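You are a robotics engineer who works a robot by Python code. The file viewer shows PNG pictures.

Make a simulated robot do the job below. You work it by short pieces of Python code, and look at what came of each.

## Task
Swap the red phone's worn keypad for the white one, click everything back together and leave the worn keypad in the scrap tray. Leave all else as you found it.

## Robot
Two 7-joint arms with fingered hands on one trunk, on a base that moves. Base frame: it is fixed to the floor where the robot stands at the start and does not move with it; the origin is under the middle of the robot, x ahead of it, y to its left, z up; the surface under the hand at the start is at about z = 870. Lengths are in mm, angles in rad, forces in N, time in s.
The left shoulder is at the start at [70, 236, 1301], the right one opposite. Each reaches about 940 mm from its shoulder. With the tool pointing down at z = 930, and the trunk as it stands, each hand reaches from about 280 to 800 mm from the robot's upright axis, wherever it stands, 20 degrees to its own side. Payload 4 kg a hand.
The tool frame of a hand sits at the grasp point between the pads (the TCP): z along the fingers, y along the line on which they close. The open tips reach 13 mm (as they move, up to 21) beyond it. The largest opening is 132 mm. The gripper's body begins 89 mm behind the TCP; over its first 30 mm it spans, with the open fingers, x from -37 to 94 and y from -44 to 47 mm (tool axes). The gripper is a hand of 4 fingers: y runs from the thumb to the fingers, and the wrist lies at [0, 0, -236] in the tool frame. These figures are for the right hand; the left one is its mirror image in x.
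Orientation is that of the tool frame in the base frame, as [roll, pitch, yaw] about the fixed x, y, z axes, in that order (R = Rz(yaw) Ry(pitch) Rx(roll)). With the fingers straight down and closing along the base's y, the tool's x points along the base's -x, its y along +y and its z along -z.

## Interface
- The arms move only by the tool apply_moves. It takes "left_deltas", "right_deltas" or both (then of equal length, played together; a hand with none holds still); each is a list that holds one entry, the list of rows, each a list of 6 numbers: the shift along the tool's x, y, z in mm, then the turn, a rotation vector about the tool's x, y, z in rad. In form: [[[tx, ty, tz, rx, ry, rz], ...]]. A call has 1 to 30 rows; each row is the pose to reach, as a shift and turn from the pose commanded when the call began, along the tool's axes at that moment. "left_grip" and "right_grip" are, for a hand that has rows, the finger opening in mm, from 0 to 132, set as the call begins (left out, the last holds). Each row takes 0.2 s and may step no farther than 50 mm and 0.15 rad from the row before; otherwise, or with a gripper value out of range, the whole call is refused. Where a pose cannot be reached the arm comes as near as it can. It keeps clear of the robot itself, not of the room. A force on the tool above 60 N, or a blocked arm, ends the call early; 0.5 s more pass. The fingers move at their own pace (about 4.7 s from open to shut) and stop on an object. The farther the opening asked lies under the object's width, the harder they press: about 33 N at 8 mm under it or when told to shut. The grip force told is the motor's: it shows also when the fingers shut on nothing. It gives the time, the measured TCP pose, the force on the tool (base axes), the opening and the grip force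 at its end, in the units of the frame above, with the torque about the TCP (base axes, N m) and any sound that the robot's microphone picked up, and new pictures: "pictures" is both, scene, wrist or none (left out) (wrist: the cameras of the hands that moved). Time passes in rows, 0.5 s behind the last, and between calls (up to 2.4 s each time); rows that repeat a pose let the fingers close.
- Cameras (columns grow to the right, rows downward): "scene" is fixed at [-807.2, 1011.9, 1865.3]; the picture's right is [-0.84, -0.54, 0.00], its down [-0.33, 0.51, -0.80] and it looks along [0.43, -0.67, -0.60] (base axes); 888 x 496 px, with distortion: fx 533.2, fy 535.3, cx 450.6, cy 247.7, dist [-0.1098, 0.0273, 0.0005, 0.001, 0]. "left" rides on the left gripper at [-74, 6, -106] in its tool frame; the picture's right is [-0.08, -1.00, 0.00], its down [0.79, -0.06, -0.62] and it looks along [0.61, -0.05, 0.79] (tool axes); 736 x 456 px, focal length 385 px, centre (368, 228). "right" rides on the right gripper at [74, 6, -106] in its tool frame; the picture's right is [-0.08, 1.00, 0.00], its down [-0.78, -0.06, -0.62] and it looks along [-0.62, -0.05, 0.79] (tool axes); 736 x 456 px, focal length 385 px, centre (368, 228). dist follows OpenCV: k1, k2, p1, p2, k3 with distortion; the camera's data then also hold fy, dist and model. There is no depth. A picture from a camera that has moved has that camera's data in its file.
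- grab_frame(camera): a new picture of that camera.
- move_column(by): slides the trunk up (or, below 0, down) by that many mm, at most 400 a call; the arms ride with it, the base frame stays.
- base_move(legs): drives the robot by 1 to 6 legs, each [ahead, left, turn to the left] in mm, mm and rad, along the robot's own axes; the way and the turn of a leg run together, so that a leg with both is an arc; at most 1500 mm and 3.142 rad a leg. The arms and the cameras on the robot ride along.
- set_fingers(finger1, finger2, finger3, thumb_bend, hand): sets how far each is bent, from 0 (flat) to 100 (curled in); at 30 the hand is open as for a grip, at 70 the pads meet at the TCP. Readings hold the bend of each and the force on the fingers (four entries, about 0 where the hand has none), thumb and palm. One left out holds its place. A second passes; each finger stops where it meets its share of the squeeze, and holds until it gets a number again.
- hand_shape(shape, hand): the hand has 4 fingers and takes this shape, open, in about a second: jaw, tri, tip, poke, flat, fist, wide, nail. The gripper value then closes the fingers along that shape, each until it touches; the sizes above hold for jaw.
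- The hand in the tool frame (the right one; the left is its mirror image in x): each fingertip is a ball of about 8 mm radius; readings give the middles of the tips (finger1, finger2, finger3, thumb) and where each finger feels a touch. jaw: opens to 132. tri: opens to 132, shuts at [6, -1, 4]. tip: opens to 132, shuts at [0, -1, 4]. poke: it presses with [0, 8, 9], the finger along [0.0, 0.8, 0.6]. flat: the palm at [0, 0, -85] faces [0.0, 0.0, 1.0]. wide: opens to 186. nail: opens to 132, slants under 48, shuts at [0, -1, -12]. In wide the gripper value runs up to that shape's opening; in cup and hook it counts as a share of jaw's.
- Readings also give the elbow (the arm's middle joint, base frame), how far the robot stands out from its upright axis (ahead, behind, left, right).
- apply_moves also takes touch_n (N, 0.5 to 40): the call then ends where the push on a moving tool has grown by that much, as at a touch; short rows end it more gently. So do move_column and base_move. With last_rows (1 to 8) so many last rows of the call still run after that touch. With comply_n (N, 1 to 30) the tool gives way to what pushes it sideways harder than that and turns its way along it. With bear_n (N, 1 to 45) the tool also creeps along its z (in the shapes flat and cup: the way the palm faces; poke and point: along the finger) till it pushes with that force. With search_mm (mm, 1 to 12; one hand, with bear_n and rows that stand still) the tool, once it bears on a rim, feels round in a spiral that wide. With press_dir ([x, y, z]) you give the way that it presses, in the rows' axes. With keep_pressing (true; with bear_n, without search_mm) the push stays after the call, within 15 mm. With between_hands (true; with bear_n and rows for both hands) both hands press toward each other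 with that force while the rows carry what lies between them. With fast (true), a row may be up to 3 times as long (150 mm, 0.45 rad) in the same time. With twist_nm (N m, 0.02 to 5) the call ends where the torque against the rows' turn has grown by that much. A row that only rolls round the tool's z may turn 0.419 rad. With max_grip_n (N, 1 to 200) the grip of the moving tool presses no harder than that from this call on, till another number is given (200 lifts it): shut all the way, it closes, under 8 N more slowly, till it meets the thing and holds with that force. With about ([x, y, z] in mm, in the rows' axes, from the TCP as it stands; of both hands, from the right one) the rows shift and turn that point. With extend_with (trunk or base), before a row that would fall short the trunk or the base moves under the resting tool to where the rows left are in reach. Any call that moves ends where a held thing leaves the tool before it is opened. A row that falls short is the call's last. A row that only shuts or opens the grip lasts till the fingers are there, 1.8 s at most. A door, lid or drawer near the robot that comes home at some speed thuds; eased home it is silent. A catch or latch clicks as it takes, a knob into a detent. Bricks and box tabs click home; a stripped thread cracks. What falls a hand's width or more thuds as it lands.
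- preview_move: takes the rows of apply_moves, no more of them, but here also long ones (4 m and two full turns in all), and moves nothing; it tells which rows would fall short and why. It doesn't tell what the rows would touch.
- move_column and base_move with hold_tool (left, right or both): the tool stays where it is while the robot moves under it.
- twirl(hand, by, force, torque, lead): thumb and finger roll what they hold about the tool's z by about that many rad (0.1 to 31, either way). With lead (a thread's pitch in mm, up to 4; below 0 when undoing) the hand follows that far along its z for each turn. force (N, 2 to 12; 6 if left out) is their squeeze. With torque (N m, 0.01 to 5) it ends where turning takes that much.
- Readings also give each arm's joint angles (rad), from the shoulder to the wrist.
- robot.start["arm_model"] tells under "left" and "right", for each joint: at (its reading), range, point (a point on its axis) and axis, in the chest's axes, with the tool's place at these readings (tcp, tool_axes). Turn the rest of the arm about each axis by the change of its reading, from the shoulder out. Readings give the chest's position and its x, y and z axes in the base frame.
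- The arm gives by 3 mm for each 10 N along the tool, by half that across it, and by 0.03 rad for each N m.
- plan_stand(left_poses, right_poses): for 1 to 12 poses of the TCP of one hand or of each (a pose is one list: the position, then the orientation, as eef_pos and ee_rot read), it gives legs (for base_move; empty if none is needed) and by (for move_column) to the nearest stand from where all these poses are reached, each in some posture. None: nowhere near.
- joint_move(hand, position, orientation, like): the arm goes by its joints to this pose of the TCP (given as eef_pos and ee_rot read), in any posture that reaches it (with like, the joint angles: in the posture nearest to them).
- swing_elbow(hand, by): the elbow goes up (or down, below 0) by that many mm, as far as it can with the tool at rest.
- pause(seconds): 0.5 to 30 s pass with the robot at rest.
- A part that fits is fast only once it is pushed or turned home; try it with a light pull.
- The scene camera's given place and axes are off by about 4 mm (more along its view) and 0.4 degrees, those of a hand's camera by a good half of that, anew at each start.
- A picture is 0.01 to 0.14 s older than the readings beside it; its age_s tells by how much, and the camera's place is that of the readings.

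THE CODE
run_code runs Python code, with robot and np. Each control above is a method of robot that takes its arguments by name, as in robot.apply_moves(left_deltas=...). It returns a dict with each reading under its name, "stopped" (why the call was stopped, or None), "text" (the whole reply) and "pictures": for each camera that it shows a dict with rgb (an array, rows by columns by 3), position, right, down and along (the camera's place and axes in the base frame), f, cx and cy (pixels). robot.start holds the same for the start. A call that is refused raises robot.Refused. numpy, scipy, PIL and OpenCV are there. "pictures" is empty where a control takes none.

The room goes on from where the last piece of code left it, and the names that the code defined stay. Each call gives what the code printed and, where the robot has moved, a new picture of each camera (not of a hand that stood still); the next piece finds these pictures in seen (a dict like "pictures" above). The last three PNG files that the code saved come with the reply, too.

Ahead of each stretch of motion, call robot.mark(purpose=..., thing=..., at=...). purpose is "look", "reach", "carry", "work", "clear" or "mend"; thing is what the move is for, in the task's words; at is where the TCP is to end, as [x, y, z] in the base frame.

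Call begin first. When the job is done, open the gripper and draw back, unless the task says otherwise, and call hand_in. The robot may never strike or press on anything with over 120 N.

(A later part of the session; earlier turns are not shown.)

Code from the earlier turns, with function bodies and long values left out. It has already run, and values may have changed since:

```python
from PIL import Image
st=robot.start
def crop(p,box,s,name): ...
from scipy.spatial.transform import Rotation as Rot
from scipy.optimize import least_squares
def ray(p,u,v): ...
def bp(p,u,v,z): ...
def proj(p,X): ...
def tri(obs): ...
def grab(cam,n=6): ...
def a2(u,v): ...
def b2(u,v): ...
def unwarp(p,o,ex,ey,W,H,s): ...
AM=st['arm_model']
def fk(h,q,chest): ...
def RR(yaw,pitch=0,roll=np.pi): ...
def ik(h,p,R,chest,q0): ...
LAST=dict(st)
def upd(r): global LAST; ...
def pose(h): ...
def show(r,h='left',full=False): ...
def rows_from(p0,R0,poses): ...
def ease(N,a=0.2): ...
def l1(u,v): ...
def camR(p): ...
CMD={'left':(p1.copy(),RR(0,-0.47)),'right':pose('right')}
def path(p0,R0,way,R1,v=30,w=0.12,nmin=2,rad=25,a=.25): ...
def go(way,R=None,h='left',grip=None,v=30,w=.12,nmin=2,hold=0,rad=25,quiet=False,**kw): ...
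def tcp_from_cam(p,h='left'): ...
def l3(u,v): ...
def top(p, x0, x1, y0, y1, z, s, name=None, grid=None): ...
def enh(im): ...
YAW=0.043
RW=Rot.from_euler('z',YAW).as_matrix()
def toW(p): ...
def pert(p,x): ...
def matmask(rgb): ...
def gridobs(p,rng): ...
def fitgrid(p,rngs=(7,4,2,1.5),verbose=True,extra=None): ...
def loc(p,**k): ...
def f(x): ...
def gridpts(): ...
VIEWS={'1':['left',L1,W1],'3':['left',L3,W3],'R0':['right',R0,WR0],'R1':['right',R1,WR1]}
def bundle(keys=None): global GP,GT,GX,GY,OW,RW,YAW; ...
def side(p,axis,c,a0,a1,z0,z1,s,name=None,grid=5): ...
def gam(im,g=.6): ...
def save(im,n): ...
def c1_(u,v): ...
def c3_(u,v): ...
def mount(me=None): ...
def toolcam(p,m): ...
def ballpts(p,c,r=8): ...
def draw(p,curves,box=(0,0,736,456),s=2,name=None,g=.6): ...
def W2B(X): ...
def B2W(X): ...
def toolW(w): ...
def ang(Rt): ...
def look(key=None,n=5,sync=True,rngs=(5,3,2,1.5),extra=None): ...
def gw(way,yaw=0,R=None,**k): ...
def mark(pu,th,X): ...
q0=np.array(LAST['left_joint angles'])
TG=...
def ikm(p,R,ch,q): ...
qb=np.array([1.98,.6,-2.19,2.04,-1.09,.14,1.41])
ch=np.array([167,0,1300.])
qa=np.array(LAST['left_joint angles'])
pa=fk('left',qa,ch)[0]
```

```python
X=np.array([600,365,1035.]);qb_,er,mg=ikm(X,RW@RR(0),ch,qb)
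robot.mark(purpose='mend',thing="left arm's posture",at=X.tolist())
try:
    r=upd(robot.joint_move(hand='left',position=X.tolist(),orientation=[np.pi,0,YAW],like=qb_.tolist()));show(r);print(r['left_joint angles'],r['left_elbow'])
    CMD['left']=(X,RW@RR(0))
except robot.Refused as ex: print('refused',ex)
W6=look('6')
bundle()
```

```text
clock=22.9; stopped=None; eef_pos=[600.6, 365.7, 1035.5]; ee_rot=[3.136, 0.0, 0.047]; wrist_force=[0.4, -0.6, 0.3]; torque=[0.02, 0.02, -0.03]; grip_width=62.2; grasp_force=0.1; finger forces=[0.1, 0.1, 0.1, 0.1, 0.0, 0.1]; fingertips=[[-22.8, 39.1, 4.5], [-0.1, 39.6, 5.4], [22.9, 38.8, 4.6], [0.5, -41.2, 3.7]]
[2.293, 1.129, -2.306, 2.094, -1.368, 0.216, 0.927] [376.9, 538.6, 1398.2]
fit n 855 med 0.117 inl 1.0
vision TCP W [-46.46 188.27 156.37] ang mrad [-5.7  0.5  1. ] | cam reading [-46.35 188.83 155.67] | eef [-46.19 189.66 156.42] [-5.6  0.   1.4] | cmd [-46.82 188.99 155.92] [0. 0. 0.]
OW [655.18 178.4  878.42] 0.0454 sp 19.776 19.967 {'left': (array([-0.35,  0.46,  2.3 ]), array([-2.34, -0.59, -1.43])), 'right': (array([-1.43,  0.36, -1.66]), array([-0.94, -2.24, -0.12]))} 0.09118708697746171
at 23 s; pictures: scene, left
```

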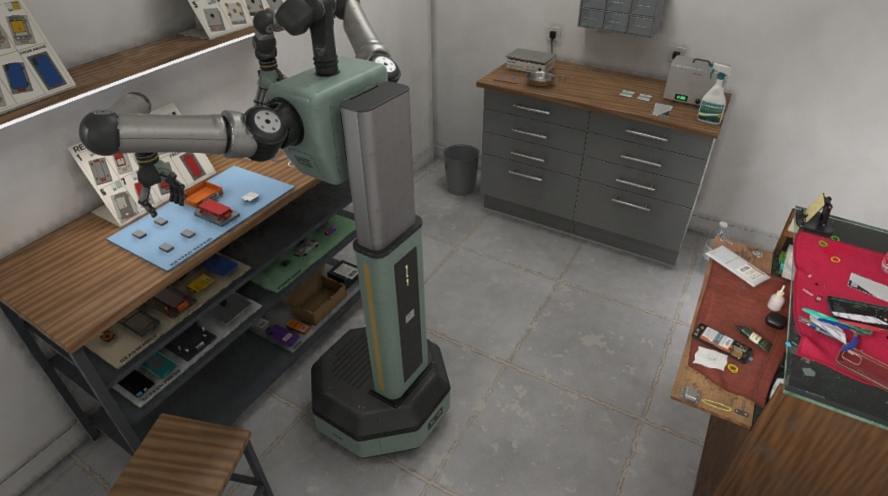

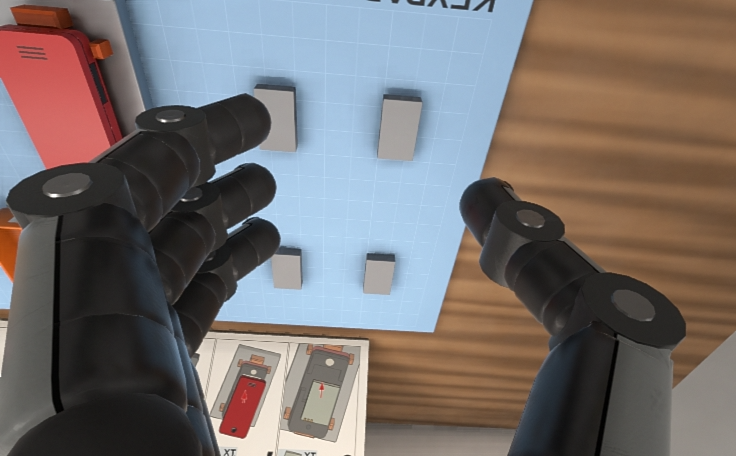

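```python
W1,W3,W4,W5,W6=[VIEWS[k][2] for k in '13456']
save(gam(np.vstack([side(W6,'y',26.4,-70,30,5,45,12),side(W1,'y',26.4,-70,30,5,45,12)])),'a.png')
save(np.hstack([top(W6,-45,170,100,240,10,4.5,grid=10),top(W3,-45,170,100,240,10,4.5,grid=10)]),'b.png')
CMD['left']=(X,RW@RR(0))
_go=go
def go(way,R=None,h='left',**k):
    r=_go(way,R,h,**k)
    if any('out of reach' in x for x in r): CMD[h]=pose(h); raise RuntimeError('short')
    return r
mark('reach',"red phone's back cover",[-3,2,40])
gw([[-3,2,85],[-3,2,40]],v=30,rad=35,hold=1)
W7=look('7');print(LAST['left_joint angles'])
```

```text
clock=25.5; stopped=None; eef_pos=[654.1, 178.6, 918.5]; ee_rot=[3.137, 0.001, 0.047]; wrist_force=[0.3, 0.1, 0.3]; torque=[0.04, 0.02, 0.0]; grip_width=62.2; grasp_force=0.2; finger forces=[0.0, 0.0, 0.0, 0.1, 0.1, 0.1]; fingertips=[[-22.8, 39.1, 4.5], [-0.1, 39.6, 5.4], [22.9, 38.8, 4.6], [0.5, -41.2, 3.7]]
   extra {"left joints allow a turn about the tool's z of": [4.363, -1.745]}
   cmd [652.09 180.26 918.42]
fit n 537 med 0.067 inl 0.99
vision TCP W [-3.15 -0.03 40.67] ang mrad [-4.   1.5  1.8] | cam reading [-2.58 -0.89 39.8 ] | eef [-1.07  0.25 40.08] [-4.6  1.   1.6] | cmd [-3.  2. 40.] [0. 0. 0.]
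[1.852, 0.571, -2.185, 1.908, -1.058, 0.075, 1.332]
at 26 s; pictures: scene, left, a.png, b.png
```

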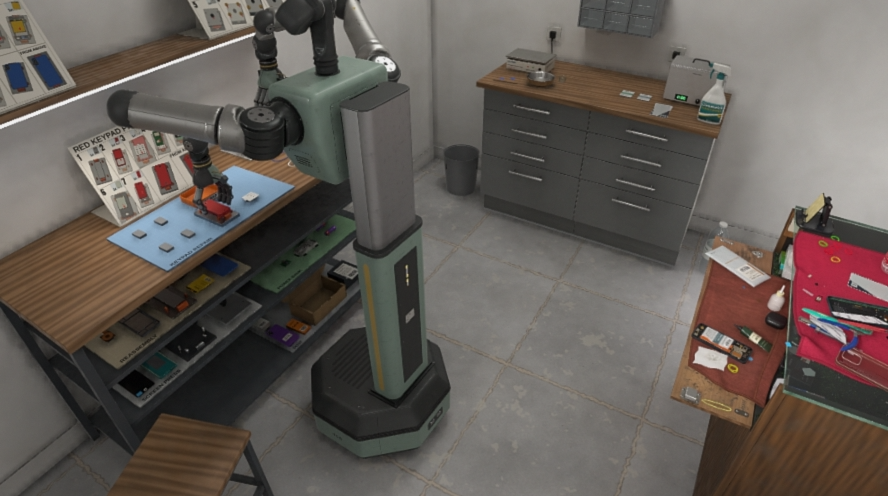

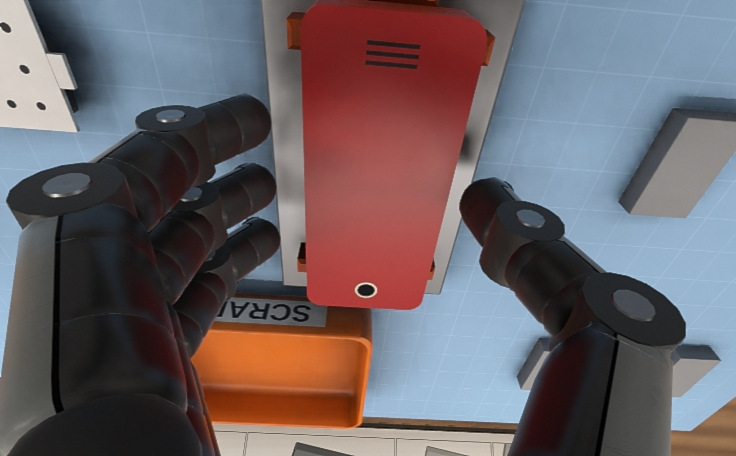

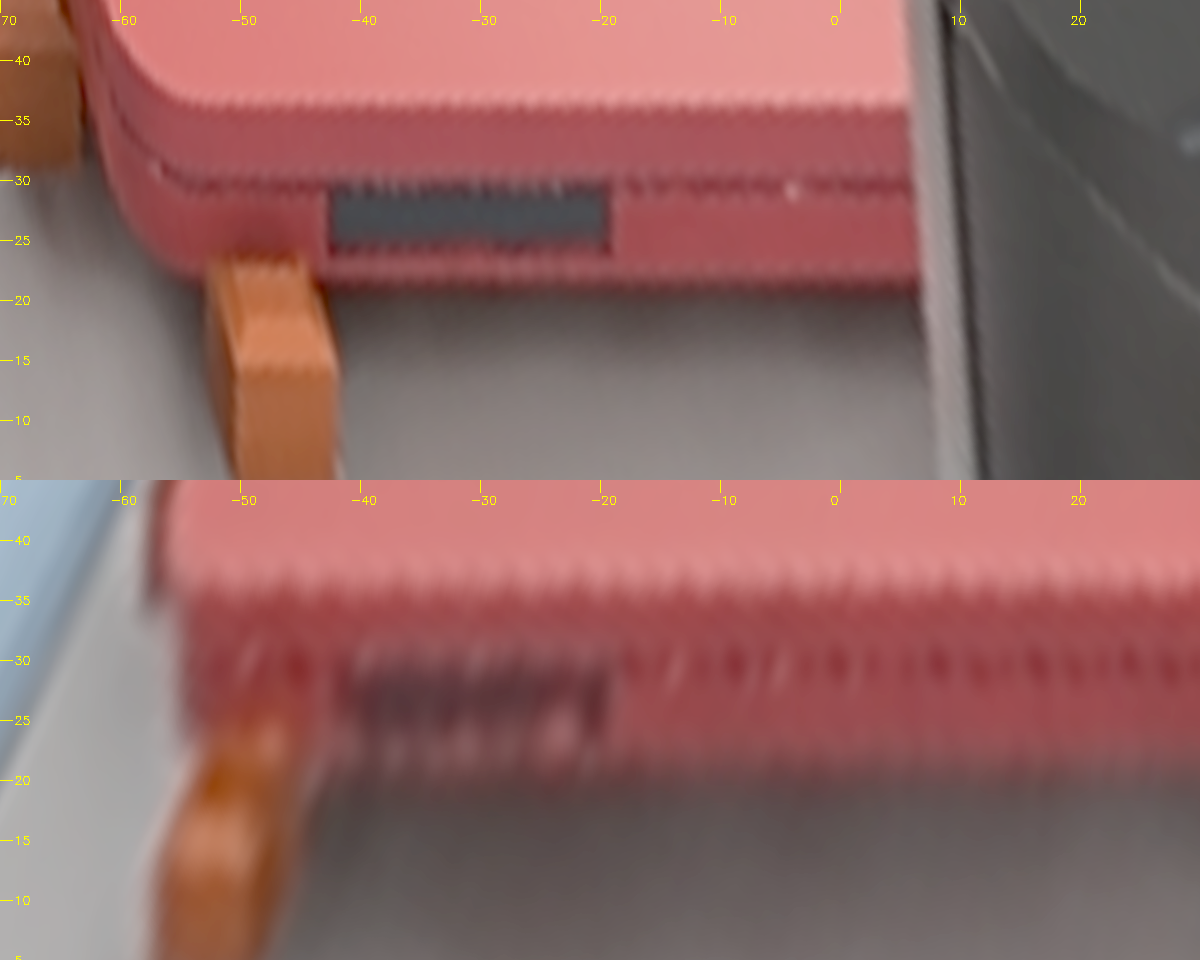

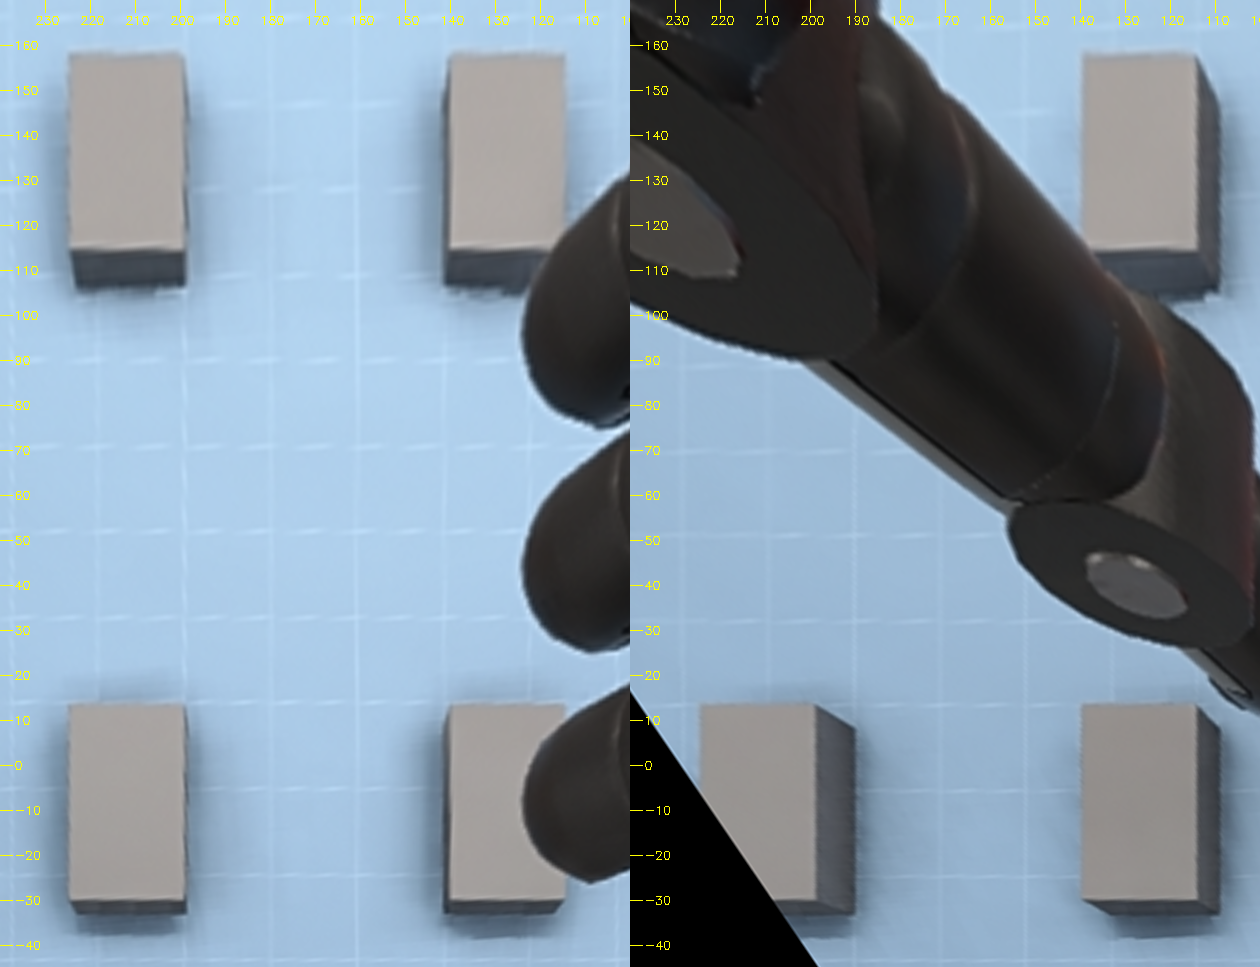

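```python
save(top(W7,-70,65,-32,37,36.7,8,grid=10),'a.png')
mark('reach',"red phone's back cover",[-3,2,38.6])
gw([-3,2,38.6],grip=38,max_grip_n=20,nmin=1,hold=5)
W8=look('8',sync=False)
save(np.hstack([top(W7,-70,65,-32,37,36.7,8,grid=10),top(W8,-70,65,-32,37,36.7,8,grid=10)]),'a.png')
```

```text
clock=26.9; stopped=None; eef_pos=[651.8, 181.9, 917.0]; ee_rot=[-3.133, -0.002, 0.046]; wrist_force=[0.0, -0.4, -0.8]; torque=[-0.05, 0.02, 0.02]; grip_width=44.9; grasp_force=20.2; finger forces=[5.6, 5.8, 5.8, 0.1, 17.0, 0.0]; fingertips=[[-23.0, 29.8, 5.3], [0.0, 29.8, 5.0], [23.3, 30.2, 5.0], [0.7, -30.8, 3.4]]
   extra {'left_mean force': [-0.05, -0.3, -0.03], 'left_touch': [[-24.0, 24.2, 5.1], [0.0, 23.5, 4.5], [22.9, 24.2, 5.3], [0.1, -24.3, 3.2]], 'right_mean force': [-0.01, 0.13, 0.17], "left joints allow a turn about the tool's z of": [4.363, -1.745]}
   cmd [652.09 180.26 917.02]
fit n 587 med 0.067 inl 0.99
vision TCP W [-2.98  2.74 37.81] ang mrad [ 7.  -0.7  1.7] | cam reading [-2.54  2.51 35.76] | eef [-3.22  3.65 38.58] [ 8.6 -2.   0.6] | cmd [-3.   2.  38.6] [0. 0. 0.]
at 27 s; pictures: scene, left, a.png
```

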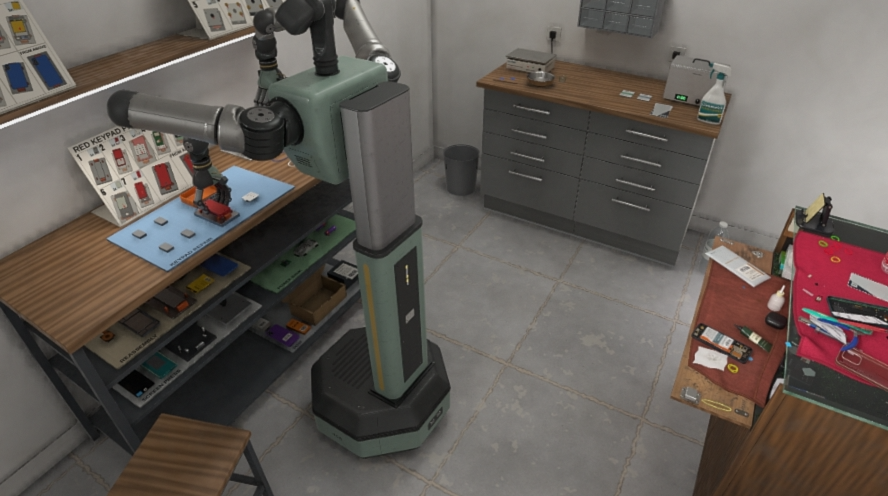

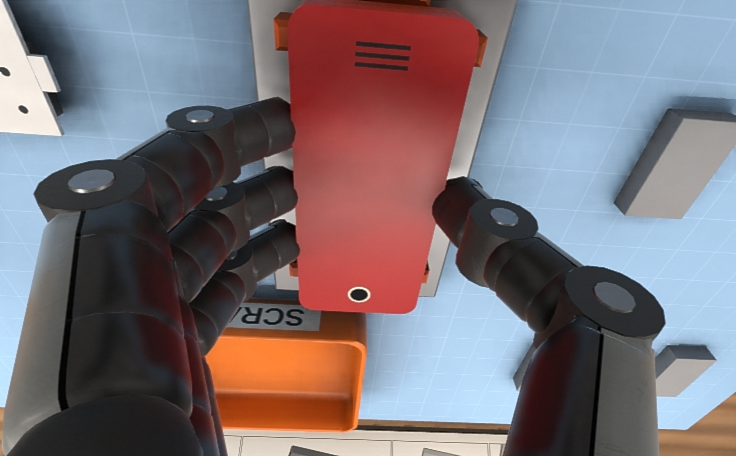

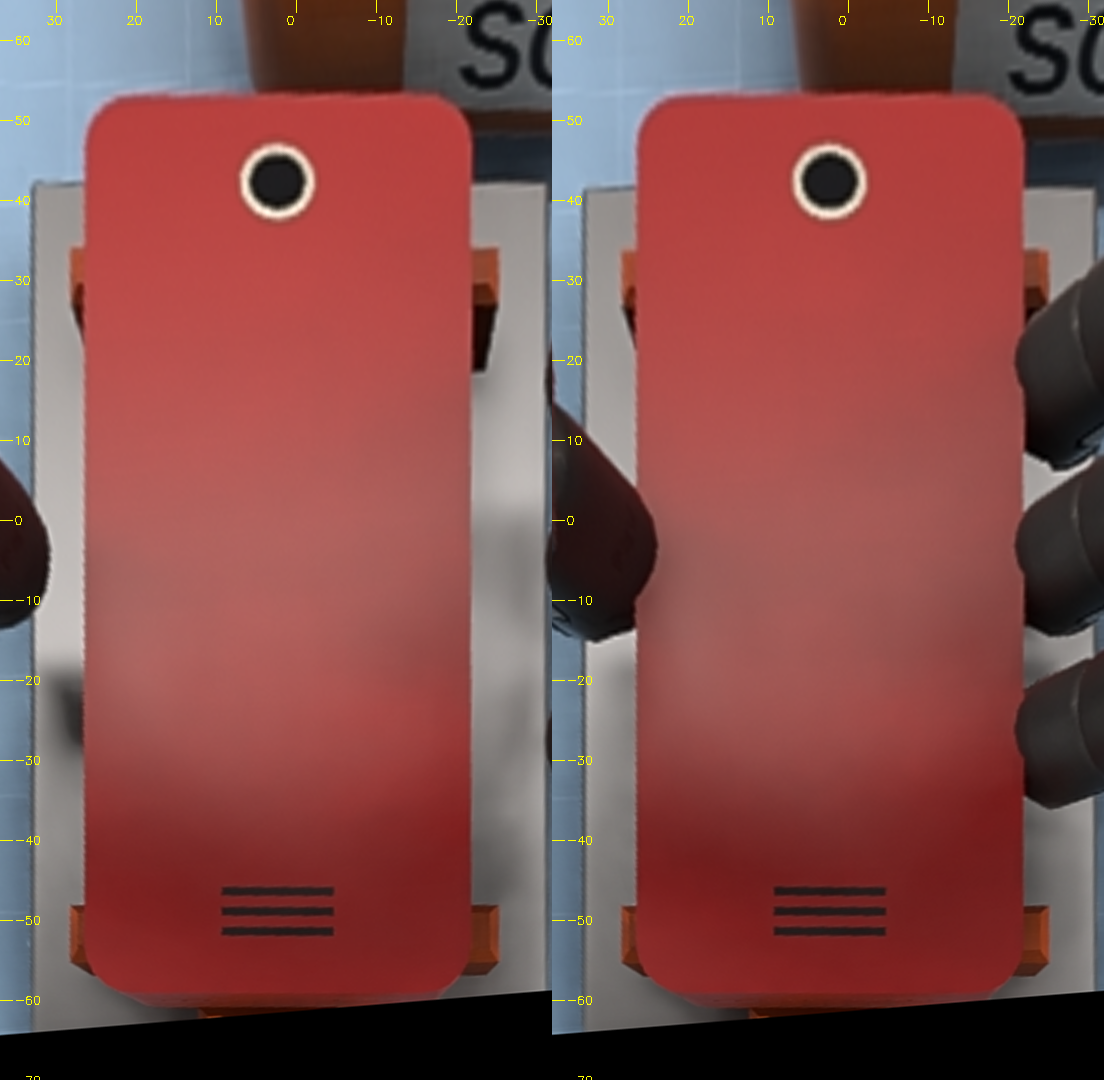

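```python
mark('work',"red phone's back cover",[-3,2,47])
gw([-3,2,47],v=1.6,hold=2,touch_n=22)
W9=look(sync=False);S=grab('scene')
crop(S,(180,185,250,235),14,'b.png')
save(np.hstack([top(W9,-70,65,-32,37,36.7,8,grid=10),top(W9,-70,65,-32,37,36.7+toolW(W9)[0][2]-37.8,8,grid=10)]),'a.png')
```

```text
clock=28.9; stopped=None; eef_pos=[651.7, 182.6, 925.2]; ee_rot=[-3.133, -0.002, 0.046]; wrist_force=[-0.2, -0.8, 0.2]; torque=[-0.03, 0.02, -0.02]; grip_width=44.0; grasp_force=19.7; finger forces=[5.8, 6.1, 6.1, 0.0, 18.0, 0.0]; fingertips=[[-23.0, 29.8, 5.3], [0.0, 29.8, 5.0], [23.3, 30.2, 5.0], [-0.2, -30.4, 2.6]]
   extra {'left_mean force': [0.16, -0.17, -0.29], 'left_touch': [[-23.0, 25.1, 3.9], [0.5, 24.7, 4.0], [22.6, 24.2, 5.0], [-0.4, -23.9, 2.9]], 'right_mean force': [-0.03, 0.13, 0.45], "left joints allow a turn about the tool's z of": [4.363, -1.745], 'heard': 'pop'}
   cmd [652.09 180.26 925.42]
fit n 617 med 0.073 inl 0.99
vision TCP W [-2.99  3.75 46.07] ang mrad [ 7.4 -1.2  1.7] | cam reading [-1.8   3.72 45.72] | eef [-3.28  4.36 46.78] [ 8.6 -2.   0.6] | cmd [-3.  2. 47.] [0. 0. 0.]
at 29 s; pictures: scene, left, b.png, a.png
```

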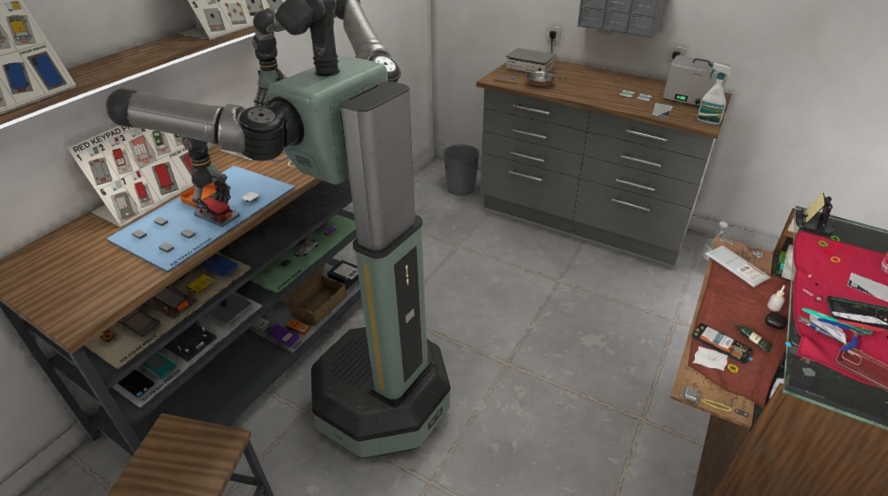

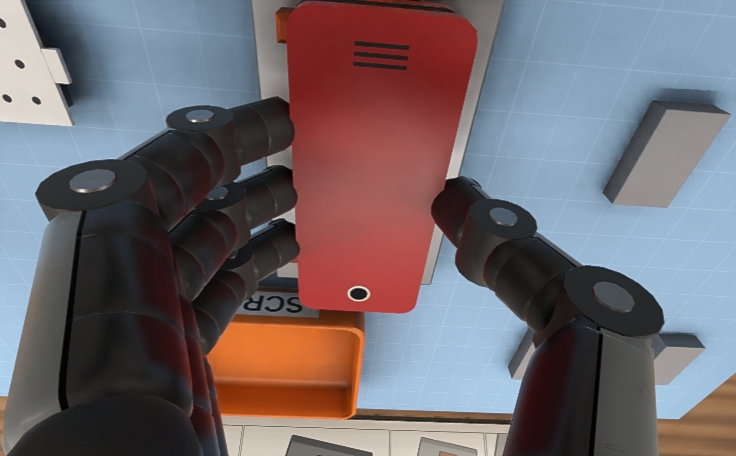

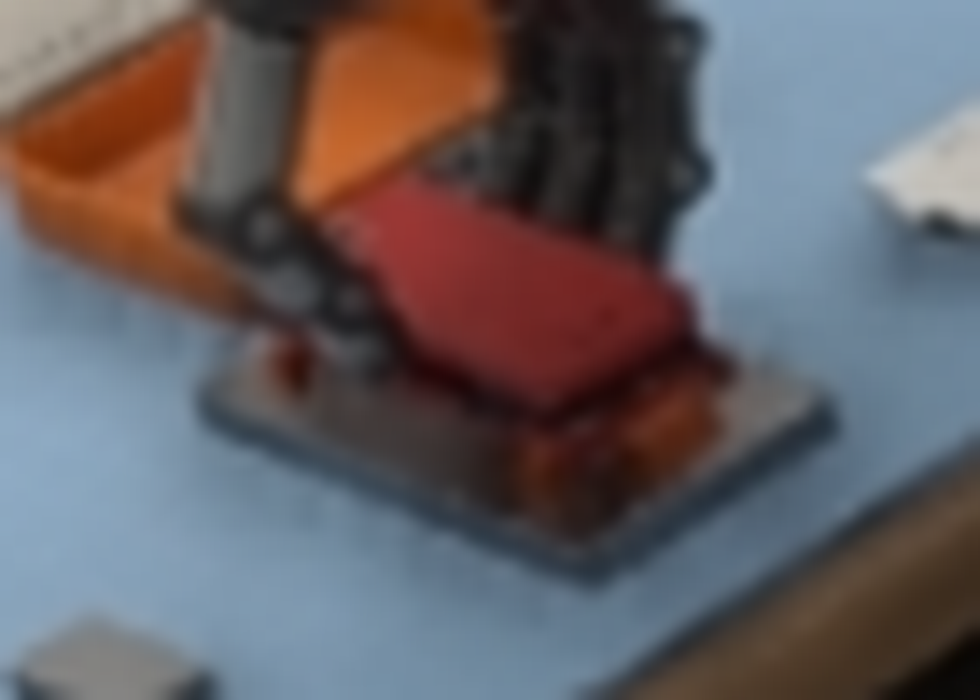

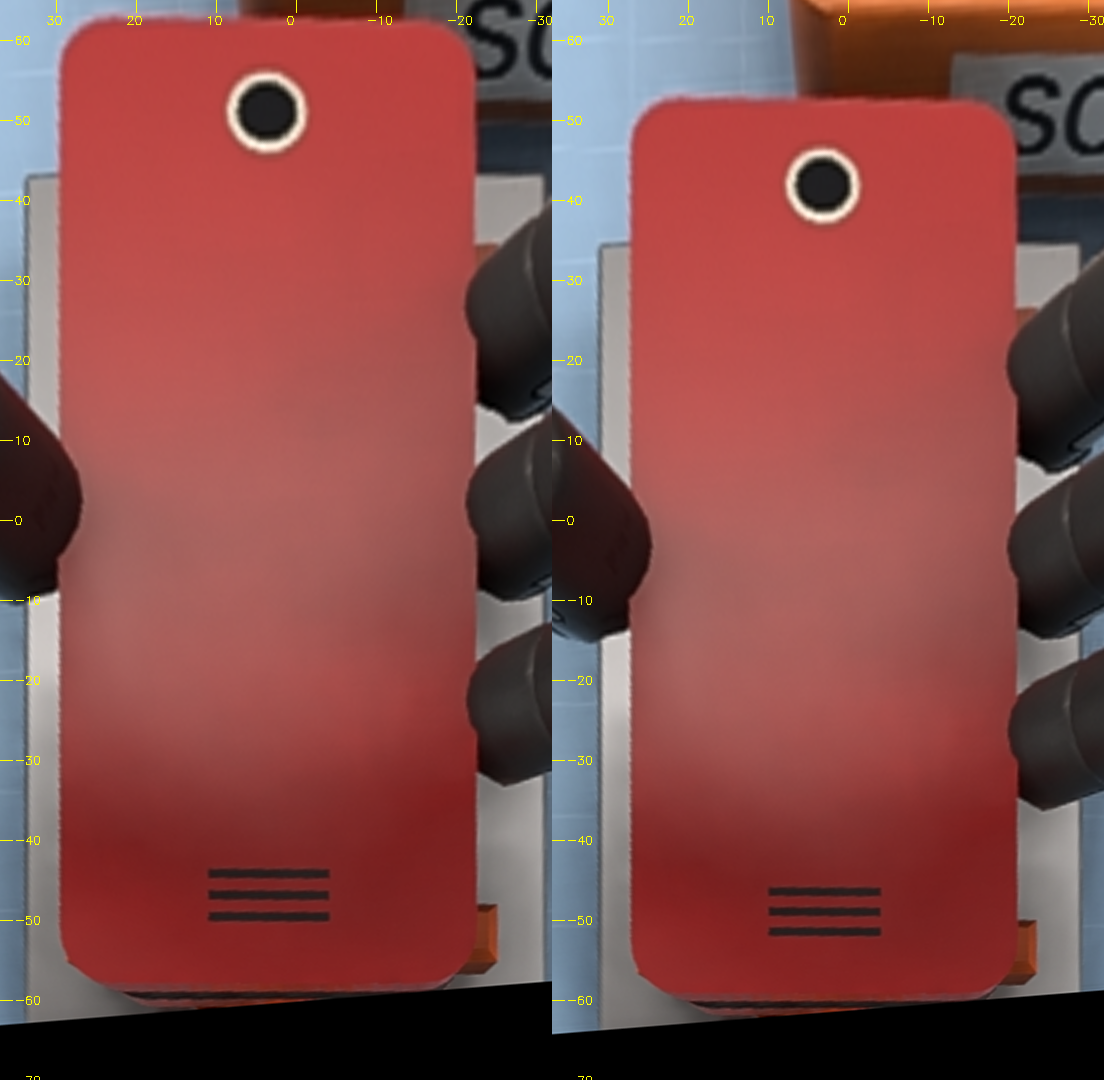

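```python
def show(r,h='left',full=False):
    if full: print(r['text']);return
    ks=['clock','stopped']+[h+'_'+k for k in('wrist_force','mean force','torque','grip_width','grasp_force','finger forces','fingertips','touch')]
    print('; '.join(f"{k.replace(h+'_','')}={r.get(k)}" for k in ks if k in r),'eefW',B2W(r[h+'_eef_pos']))
    ex={k:v for k,v in r.items() if k not in st and k not in ks and 'allow a turn' not in k and 'mean force' not in k}
    if ex: print('   EXTRA',ex)
    for l in r['text'].split('\n'):
        if l.split(':')[0] not in r: print('   >',l)
RA,RB,RC,RD=np.array([136.3,212]),np.array([136.3,127.3]),np.array([-8.2,212]),np.array([-8.2,127.3])
CMD['left']=(W2B([-3,3.2,46.5]),RW@Rot.from_euler('x',.005).as_matrix()@RR(0))
mark('carry',"red phone's back cover",[*RA,13])
gw([[-3,3,70],[*RA,60],[*RA,23]],v=35,hold=1)
w=look('10')
gw([*RA,12],v=2,touch_n=2)
w=look(sync=False)
```

```text
clock=31.5; stopped=None; wrist_force=[0.2, 0.0, -0.1]; torque=[0.03, -0.02, 0.0]; grip_width=44.0; grasp_force=20.0; finger forces=[5.8, 6.2, 6.3, 0.0, 18.2, 0.0]; fingertips=[[-23.0, 29.8, 5.3], [0.0, 29.8, 5.0], [23.3, 30.2, 5.0], [-0.2, -30.4, 2.6]]; touch=[[-23.5, 25.3, 5.2], [0.1, 24.6, 4.5], [22.8, 24.6, 5.0], [0.0, -24.1, 3.3]] eefW [137.98 213.96  21.48]
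   cmd [781.72 396.36 901.42]
fit n 113 med 0.074 inl 0.98
vision TCP W [136.93 212.07  21.78] ang mrad [ 1.7  1.5 -0.2] | cam reading [136.83 212.64  21.42] | eef [137.98 213.96  21.48] [2.6 3.  3.6] | cmd [136.3 212.   23. ] [0. 0. 0.]
clock=33.5; stopped=stopped in row 7 (left hand): the force on the tool changed by as much as was asked; the commanded pose now lies on the row's line, as far along as the tool got; wrist_force=[0.1, 0.8, 0.0]; torque=[-0.01, -0.01, -0.03]; grip_width=44.0; grasp_force=20.3; finger forces=[5.6, 7.2, 6.4, 0.0, 18.4, 0.0]; fingertips=[[-23.0, 29.8, 5.3], [0.0, 29.8, 5.0], [23.3, 30.2, 5.0], [-0.2, -30.4, 2.6]]; touch=[[-23.4, 25.6, 4.6], [-0.2, 24.8, 6.2], [23.3, 24.8, 5.0], [0.2, -24.8, 2.8]] eefW [136.81 212.61  13.98]
   EXTRA {'stopped in row 7 (left hand)': "the force on the tool changed by as much as was asked; the commanded pose now lies on the row's line, as far along as the tool got"}
   cmd [782.2 397.  892.4]
fit n 130 med 0.081 inl 0.98
vision TCP W [136.79 211.44  14.02] ang mrad [-6.7 -3.   0.6] | cam reading [137.59 212.52  13.4 ] | eef [136.81 212.61  13.98] [-5.6 -3.  -0.4] | cmd [136.81 212.61  13.98] [-5.6 -3.  -0.4]
at 33 s; pictures: scene, left
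```

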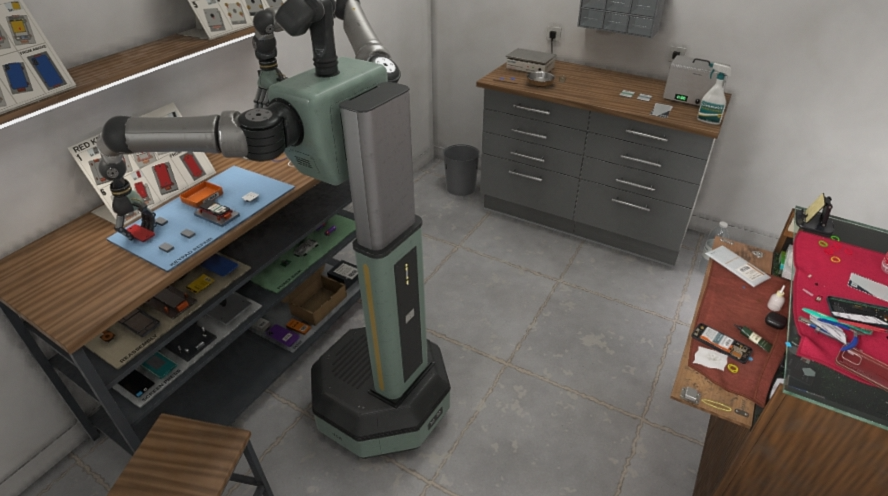

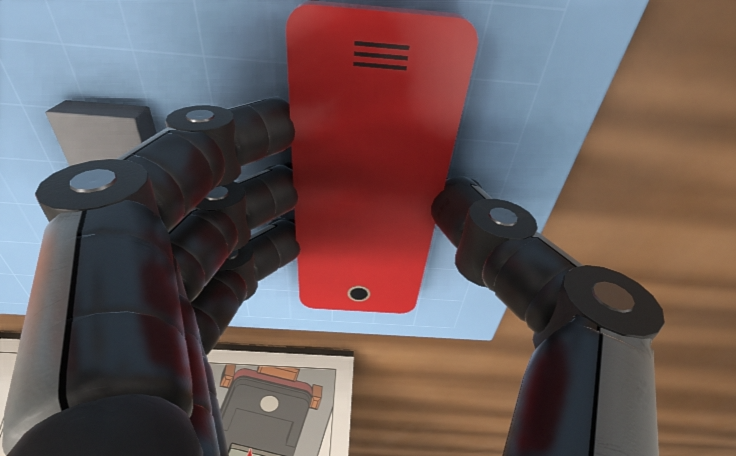

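```python
def sync(w):
    p,Rt=toolW(w);CMD['left']=(W2B(p),RW@Rt)
def grip(g,n=1,**k):
    r=upd(robot.apply_moves(left_deltas=[[[0]*6]*n],left_grip=g,**k));show(r);return r
sync(w);Wc_rel=w
mark('clear',"red phone's back cover",[*RA,14])
grip(58)
Wc=look()
save(np.hstack([top(Wc_rel,70,205,177,247,12.9,8,grid=10),top(Wc,70,205,177,247,11.5,8,grid=10)]),'a.png')
mark('reach',"red phone's battery",[-15,2,75])
gw([[*RA,55],[-15,2,75]],v=35,hold=1)
W11=look('11')
save(gam(top(W11,-70,65,-32,37,35,8,grid=10),.5),'b.png')
```

```text
clock=34.9; stopped=None; wrist_force=[0.2, -0.2, 0.7]; mean force=[0.15, 0.32, 0.28]; torque=[-0.01, 0.03, -0.02]; grip_width=58.2; grasp_force=0.1; finger forces=[0.0, 0.2, 0.1, 0.0, 0.0, 0.1]; fingertips=[[-22.6, 37.4, 4.8], [0.2, 38.1, 5.0], [23.0, 37.6, 4.9], [0.1, -38.7, 3.9]] eefW [136.8  212.31  13.88]
fit n 138 med 0.113 inl 0.94
vision TCP W [136.76 211.19  13.9 ] ang mrad [-6.3 -2.8 -0. ] | cam reading [137.66 212.31  13.19] | eef [136.8  212.31  13.88] [-5.6 -3.  -0.4] | cmd [136.79 211.44  14.02] [-6.7 -3.   0.6]
clock=37.5; stopped=None; wrist_force=[0.2, 0.6, 0.4]; torque=[0.0, -0.01, -0.02]; grip_width=58.2; grasp_force=0.0; finger forces=[0.0, 0.1, 0.0, 0.0, 0.1, 0.1]; fingertips=[[-22.6, 37.4, 4.8], [0.2, 38.1, 5.0], [23.4, 36.7, 5.7], [0.1, -38.7, 3.9]] eefW [-13.28   2.41  75.88]
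   cmd [640.1  179.71 953.42]
fit n 669 med 0.06 inl 0.99
vision TCP W [-14.96   2.62  75.  ] ang mrad [ 7.5 -0.4 -0.1] | cam reading [-15.72   2.66  74.54] | eef [-13.28   2.41  75.88] [ 7.6 -1.  -0.4] | cmd [-15.   2.  75.] [0. 0. 0.]
at 38 s; pictures: scene, left, a.png, b.png
```

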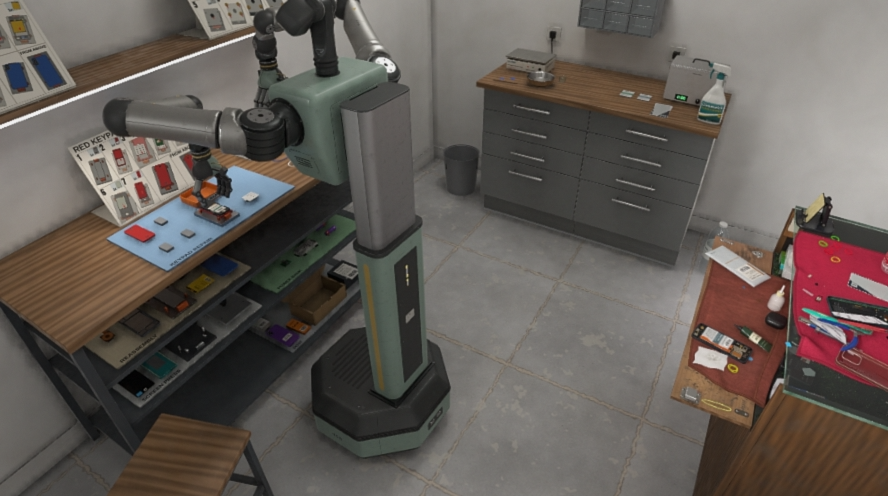

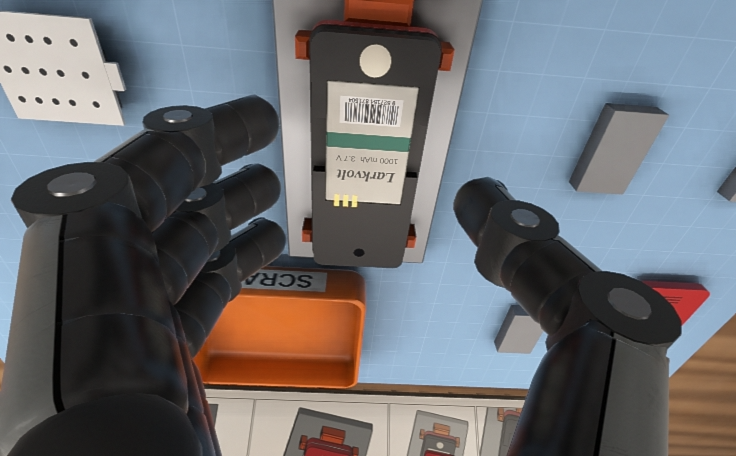

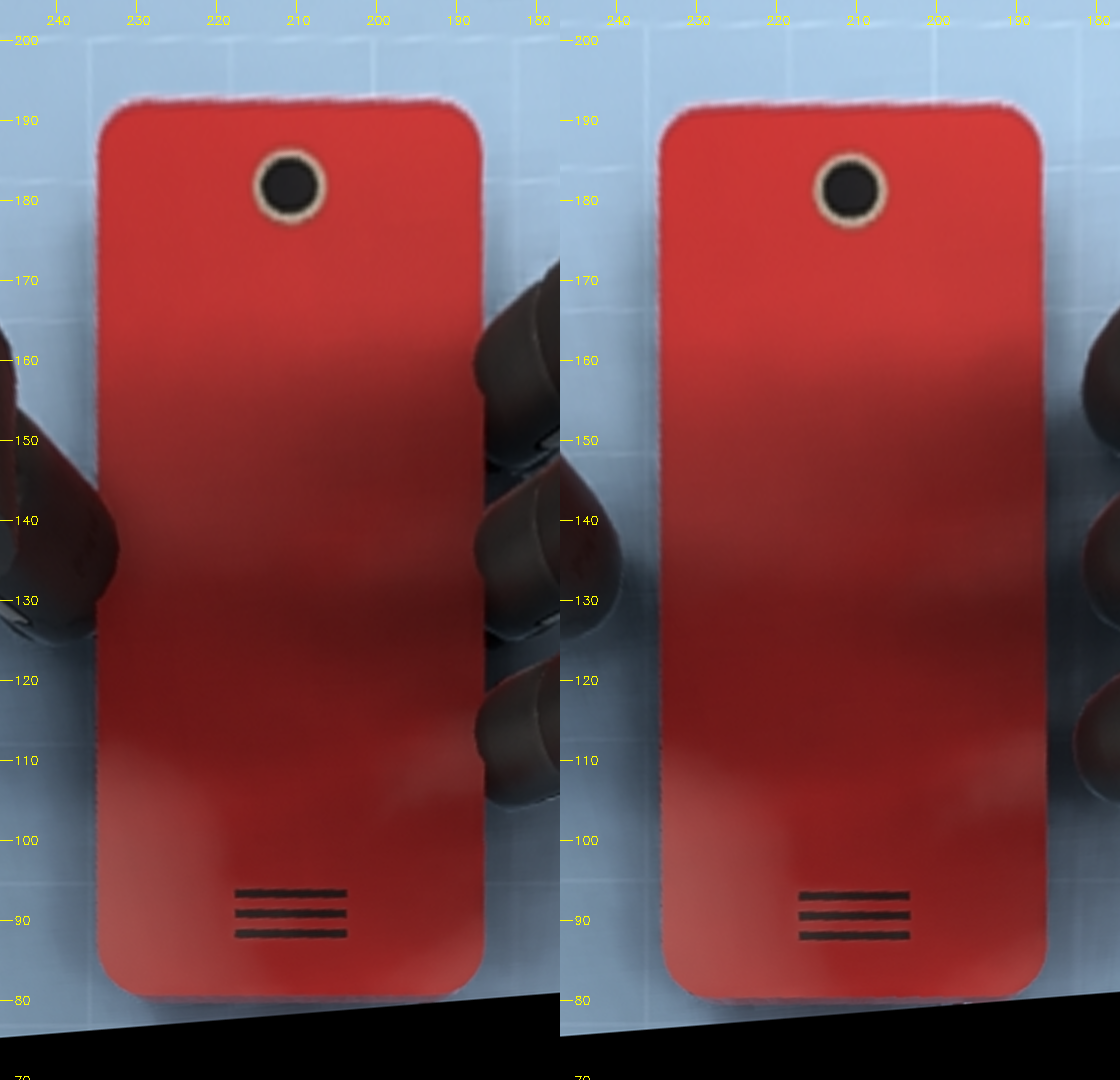

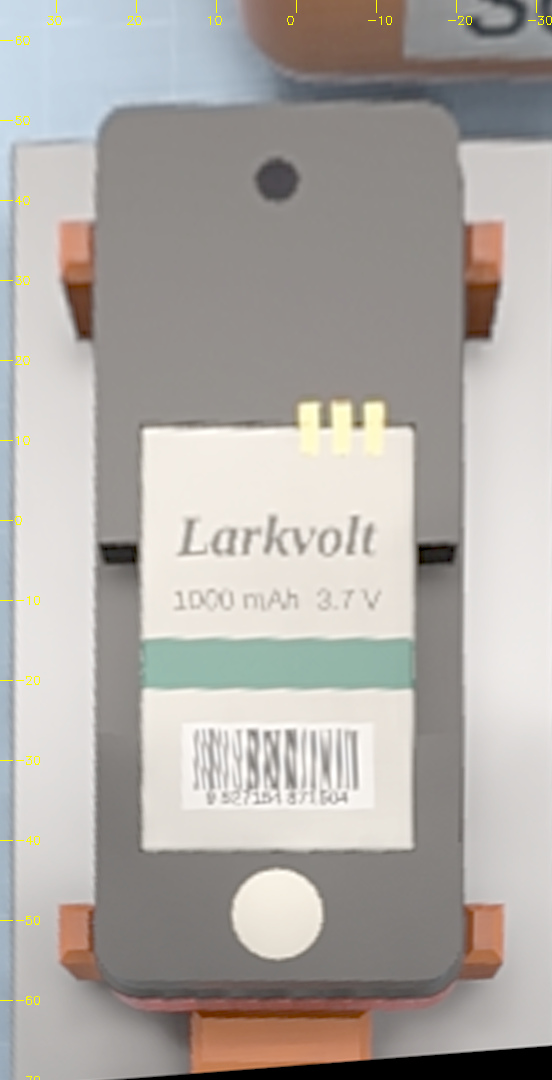

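```python
mark('reach',"red phone's battery",[-14.8,2,55])
r=upd(robot.hand_shape(shape='nail',hand='left'));show(r)
gw([-14.8,2,55],grip=44,nmin=8,hold=5)
W12=look('12')
tc=toolcam(W12,mount())
cv=[(tc,ballpts(tc,np.array(t,float),9 if i==3 else 8),(255,255,0)) for i,t in enumerate(LAST['left_fingertips'])]
draw(W12,cv,(180,120,580,360),3.6,'a.png',g=.45);
```

```text
clock=38.4; stopped=None; wrist_force=[0.1, 0.0, 0.3]; torque=[-0.03, 0.0, -0.02]; grip_width=131.7; grasp_force=0.1; finger forces=[0.1, 0.0, 0.1, 0.1, 0.0, 0.0]; fingertips=[[-22.8, 96.6, -7.3], [0.0, 73.4, 6.0], [23.2, 100.2, -10.2], [0.0, -72.6, 5.1]] eefW [-12.97   2.8   76.08]
clock=41.5; stopped=None; wrist_force=[0.4, 0.6, -0.7]; mean force=[-0.07, 0.0, 0.06]; torque=[-0.01, -0.02, 0.0]; grip_width=42.5; grasp_force=0.2; finger forces=[0.0, 0.1, 0.0, 0.0, 0.1, 0.0]; fingertips=[[-22.8, 102.6, -13.0], [-0.2, 30.3, -10.9], [22.7, 100.3, -9.9], [-0.2, -31.5, -11.4]] eefW [-15.24   3.5   55.98]
   cmd [640.3  179.72 933.42]
fit n 676 med 0.064 inl 1.0
vision TCP W [-15.57   2.85  56.05] ang mrad [-1.9 -2.4  0.1] | cam reading [-15.96   3.34  55.32] | eef [-15.24   3.5   55.98] [-1.6 -1.   1.6] | cmd [-14.8   2.   55. ] [-0.  0.  0.]
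at 42 s; pictures: scene, left, a.png
```

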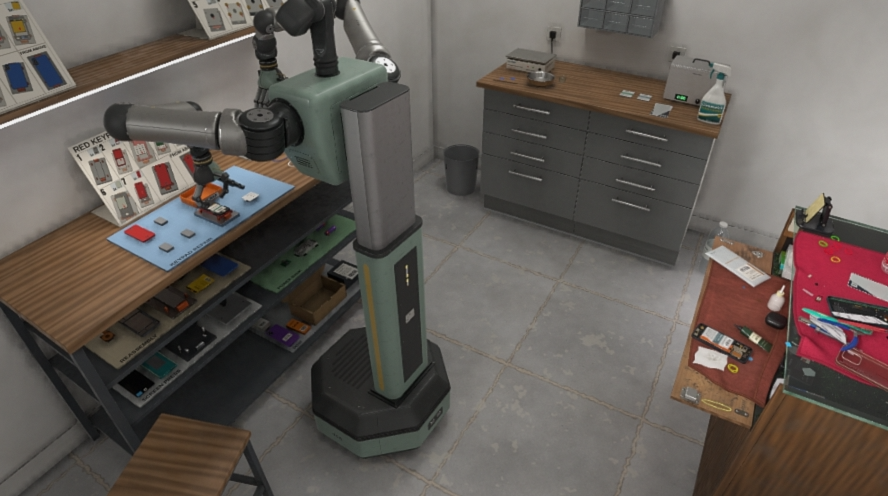

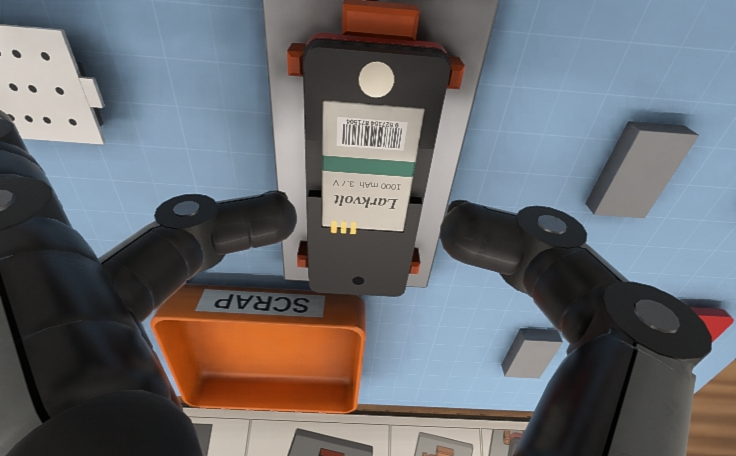

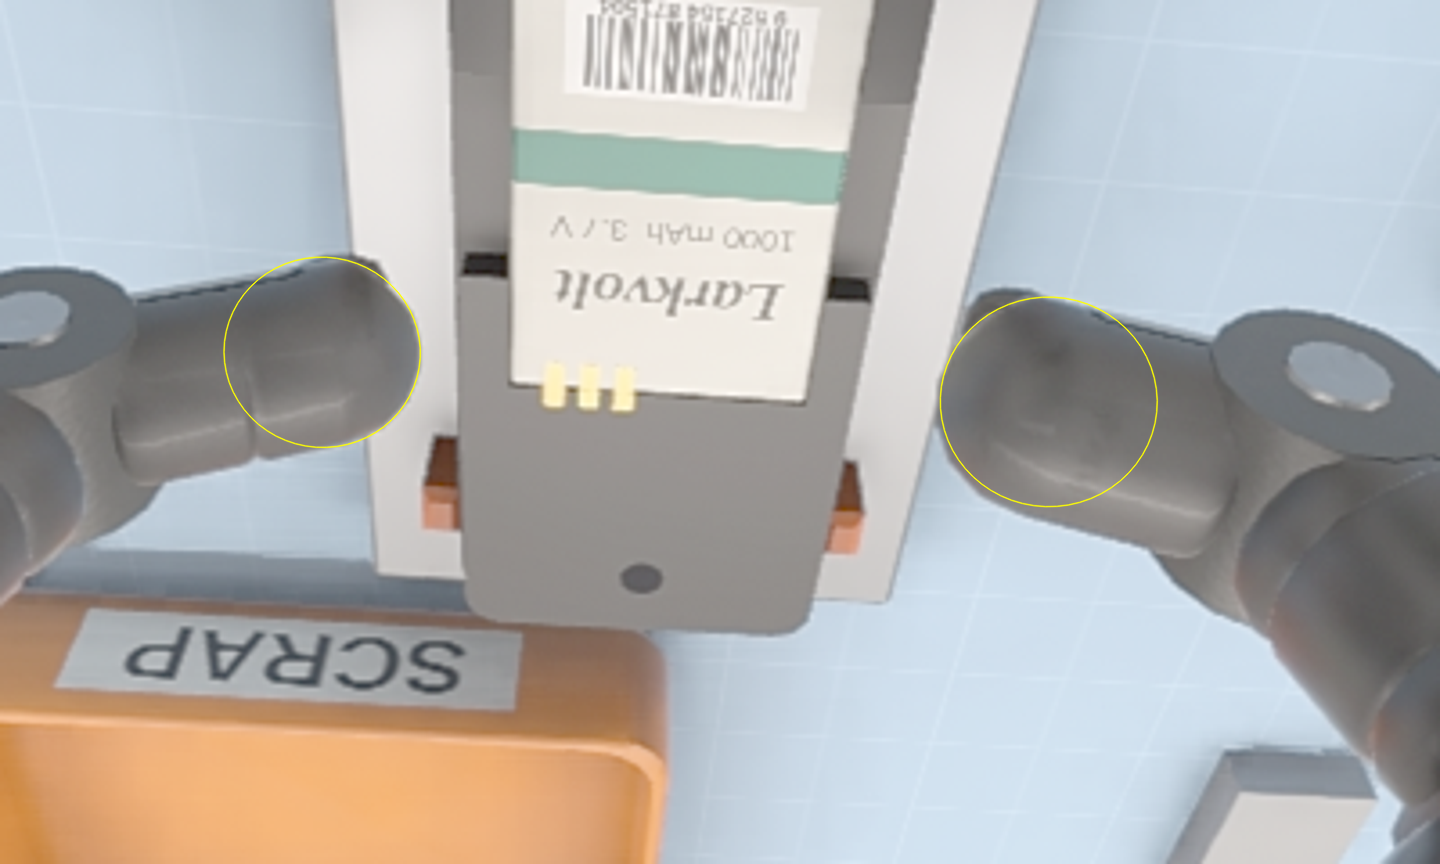

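```python
def bpx(p,u,v,x):
    o,d=ray(p,u,v);return o+d*(x-o[0])/d[0]
W12b=dict(W12);W12b['rgb']=grab('left',16)['rgb']
a=np.clip(W12b['rgb'].astype(float)*3,0,255).astype(np.uint8)
save(np.hstack([np.array(Image.fromarray(a).crop(b).resize((720,720),Image.BICUBIC)) for b in((245,175,305,235),(430,185,490,245))]),'a.png')
for u,v in((380,265),(355,255),(972,298),(1000,288)):
    print([bpx(tc,180+u/3.6-.5,120+v/3.6-.5,x) for x in(0,-3,-5)])
print('pins',[bpx(tc,u,v,x) for u,v,x in((186,208,-10),(551,224,-11))])
save(np.hstack([gam(top(w_,-70,65,-32,37,35,8,grid=10),.5) for w_ in(W11,W12b)]),'b.png')
save(gam(side(W12b,'x',-3,-30,35,22,40,18,grid=1),.5),'c.png')
```

```text
[array([ 0.  , 27.97,  3.13]), array([-3.  , 27.06, -1.34]), array([-5.  , 26.45, -4.32])]
[array([ 0.  , 30.52,  4.51]), array([-3.  , 29.5 , -0.01]), array([-5.  , 28.82, -3.03])]
[array([  0.  , -27.65,   4.2 ]), array([ -3.  , -26.25,  -0.32]), array([ -5.  , -25.32,  -3.33])]
[array([  0.  , -30.73,   6.25]), array([ -3.  , -29.2 ,   1.65]), array([ -5.  , -28.18,  -1.42])]
pins [array([-10.  ,  49.1 , -21.86]), array([-11.  , -49.84, -19.83])]
at 42 s; pictures: a.png, b.png, c.png
```

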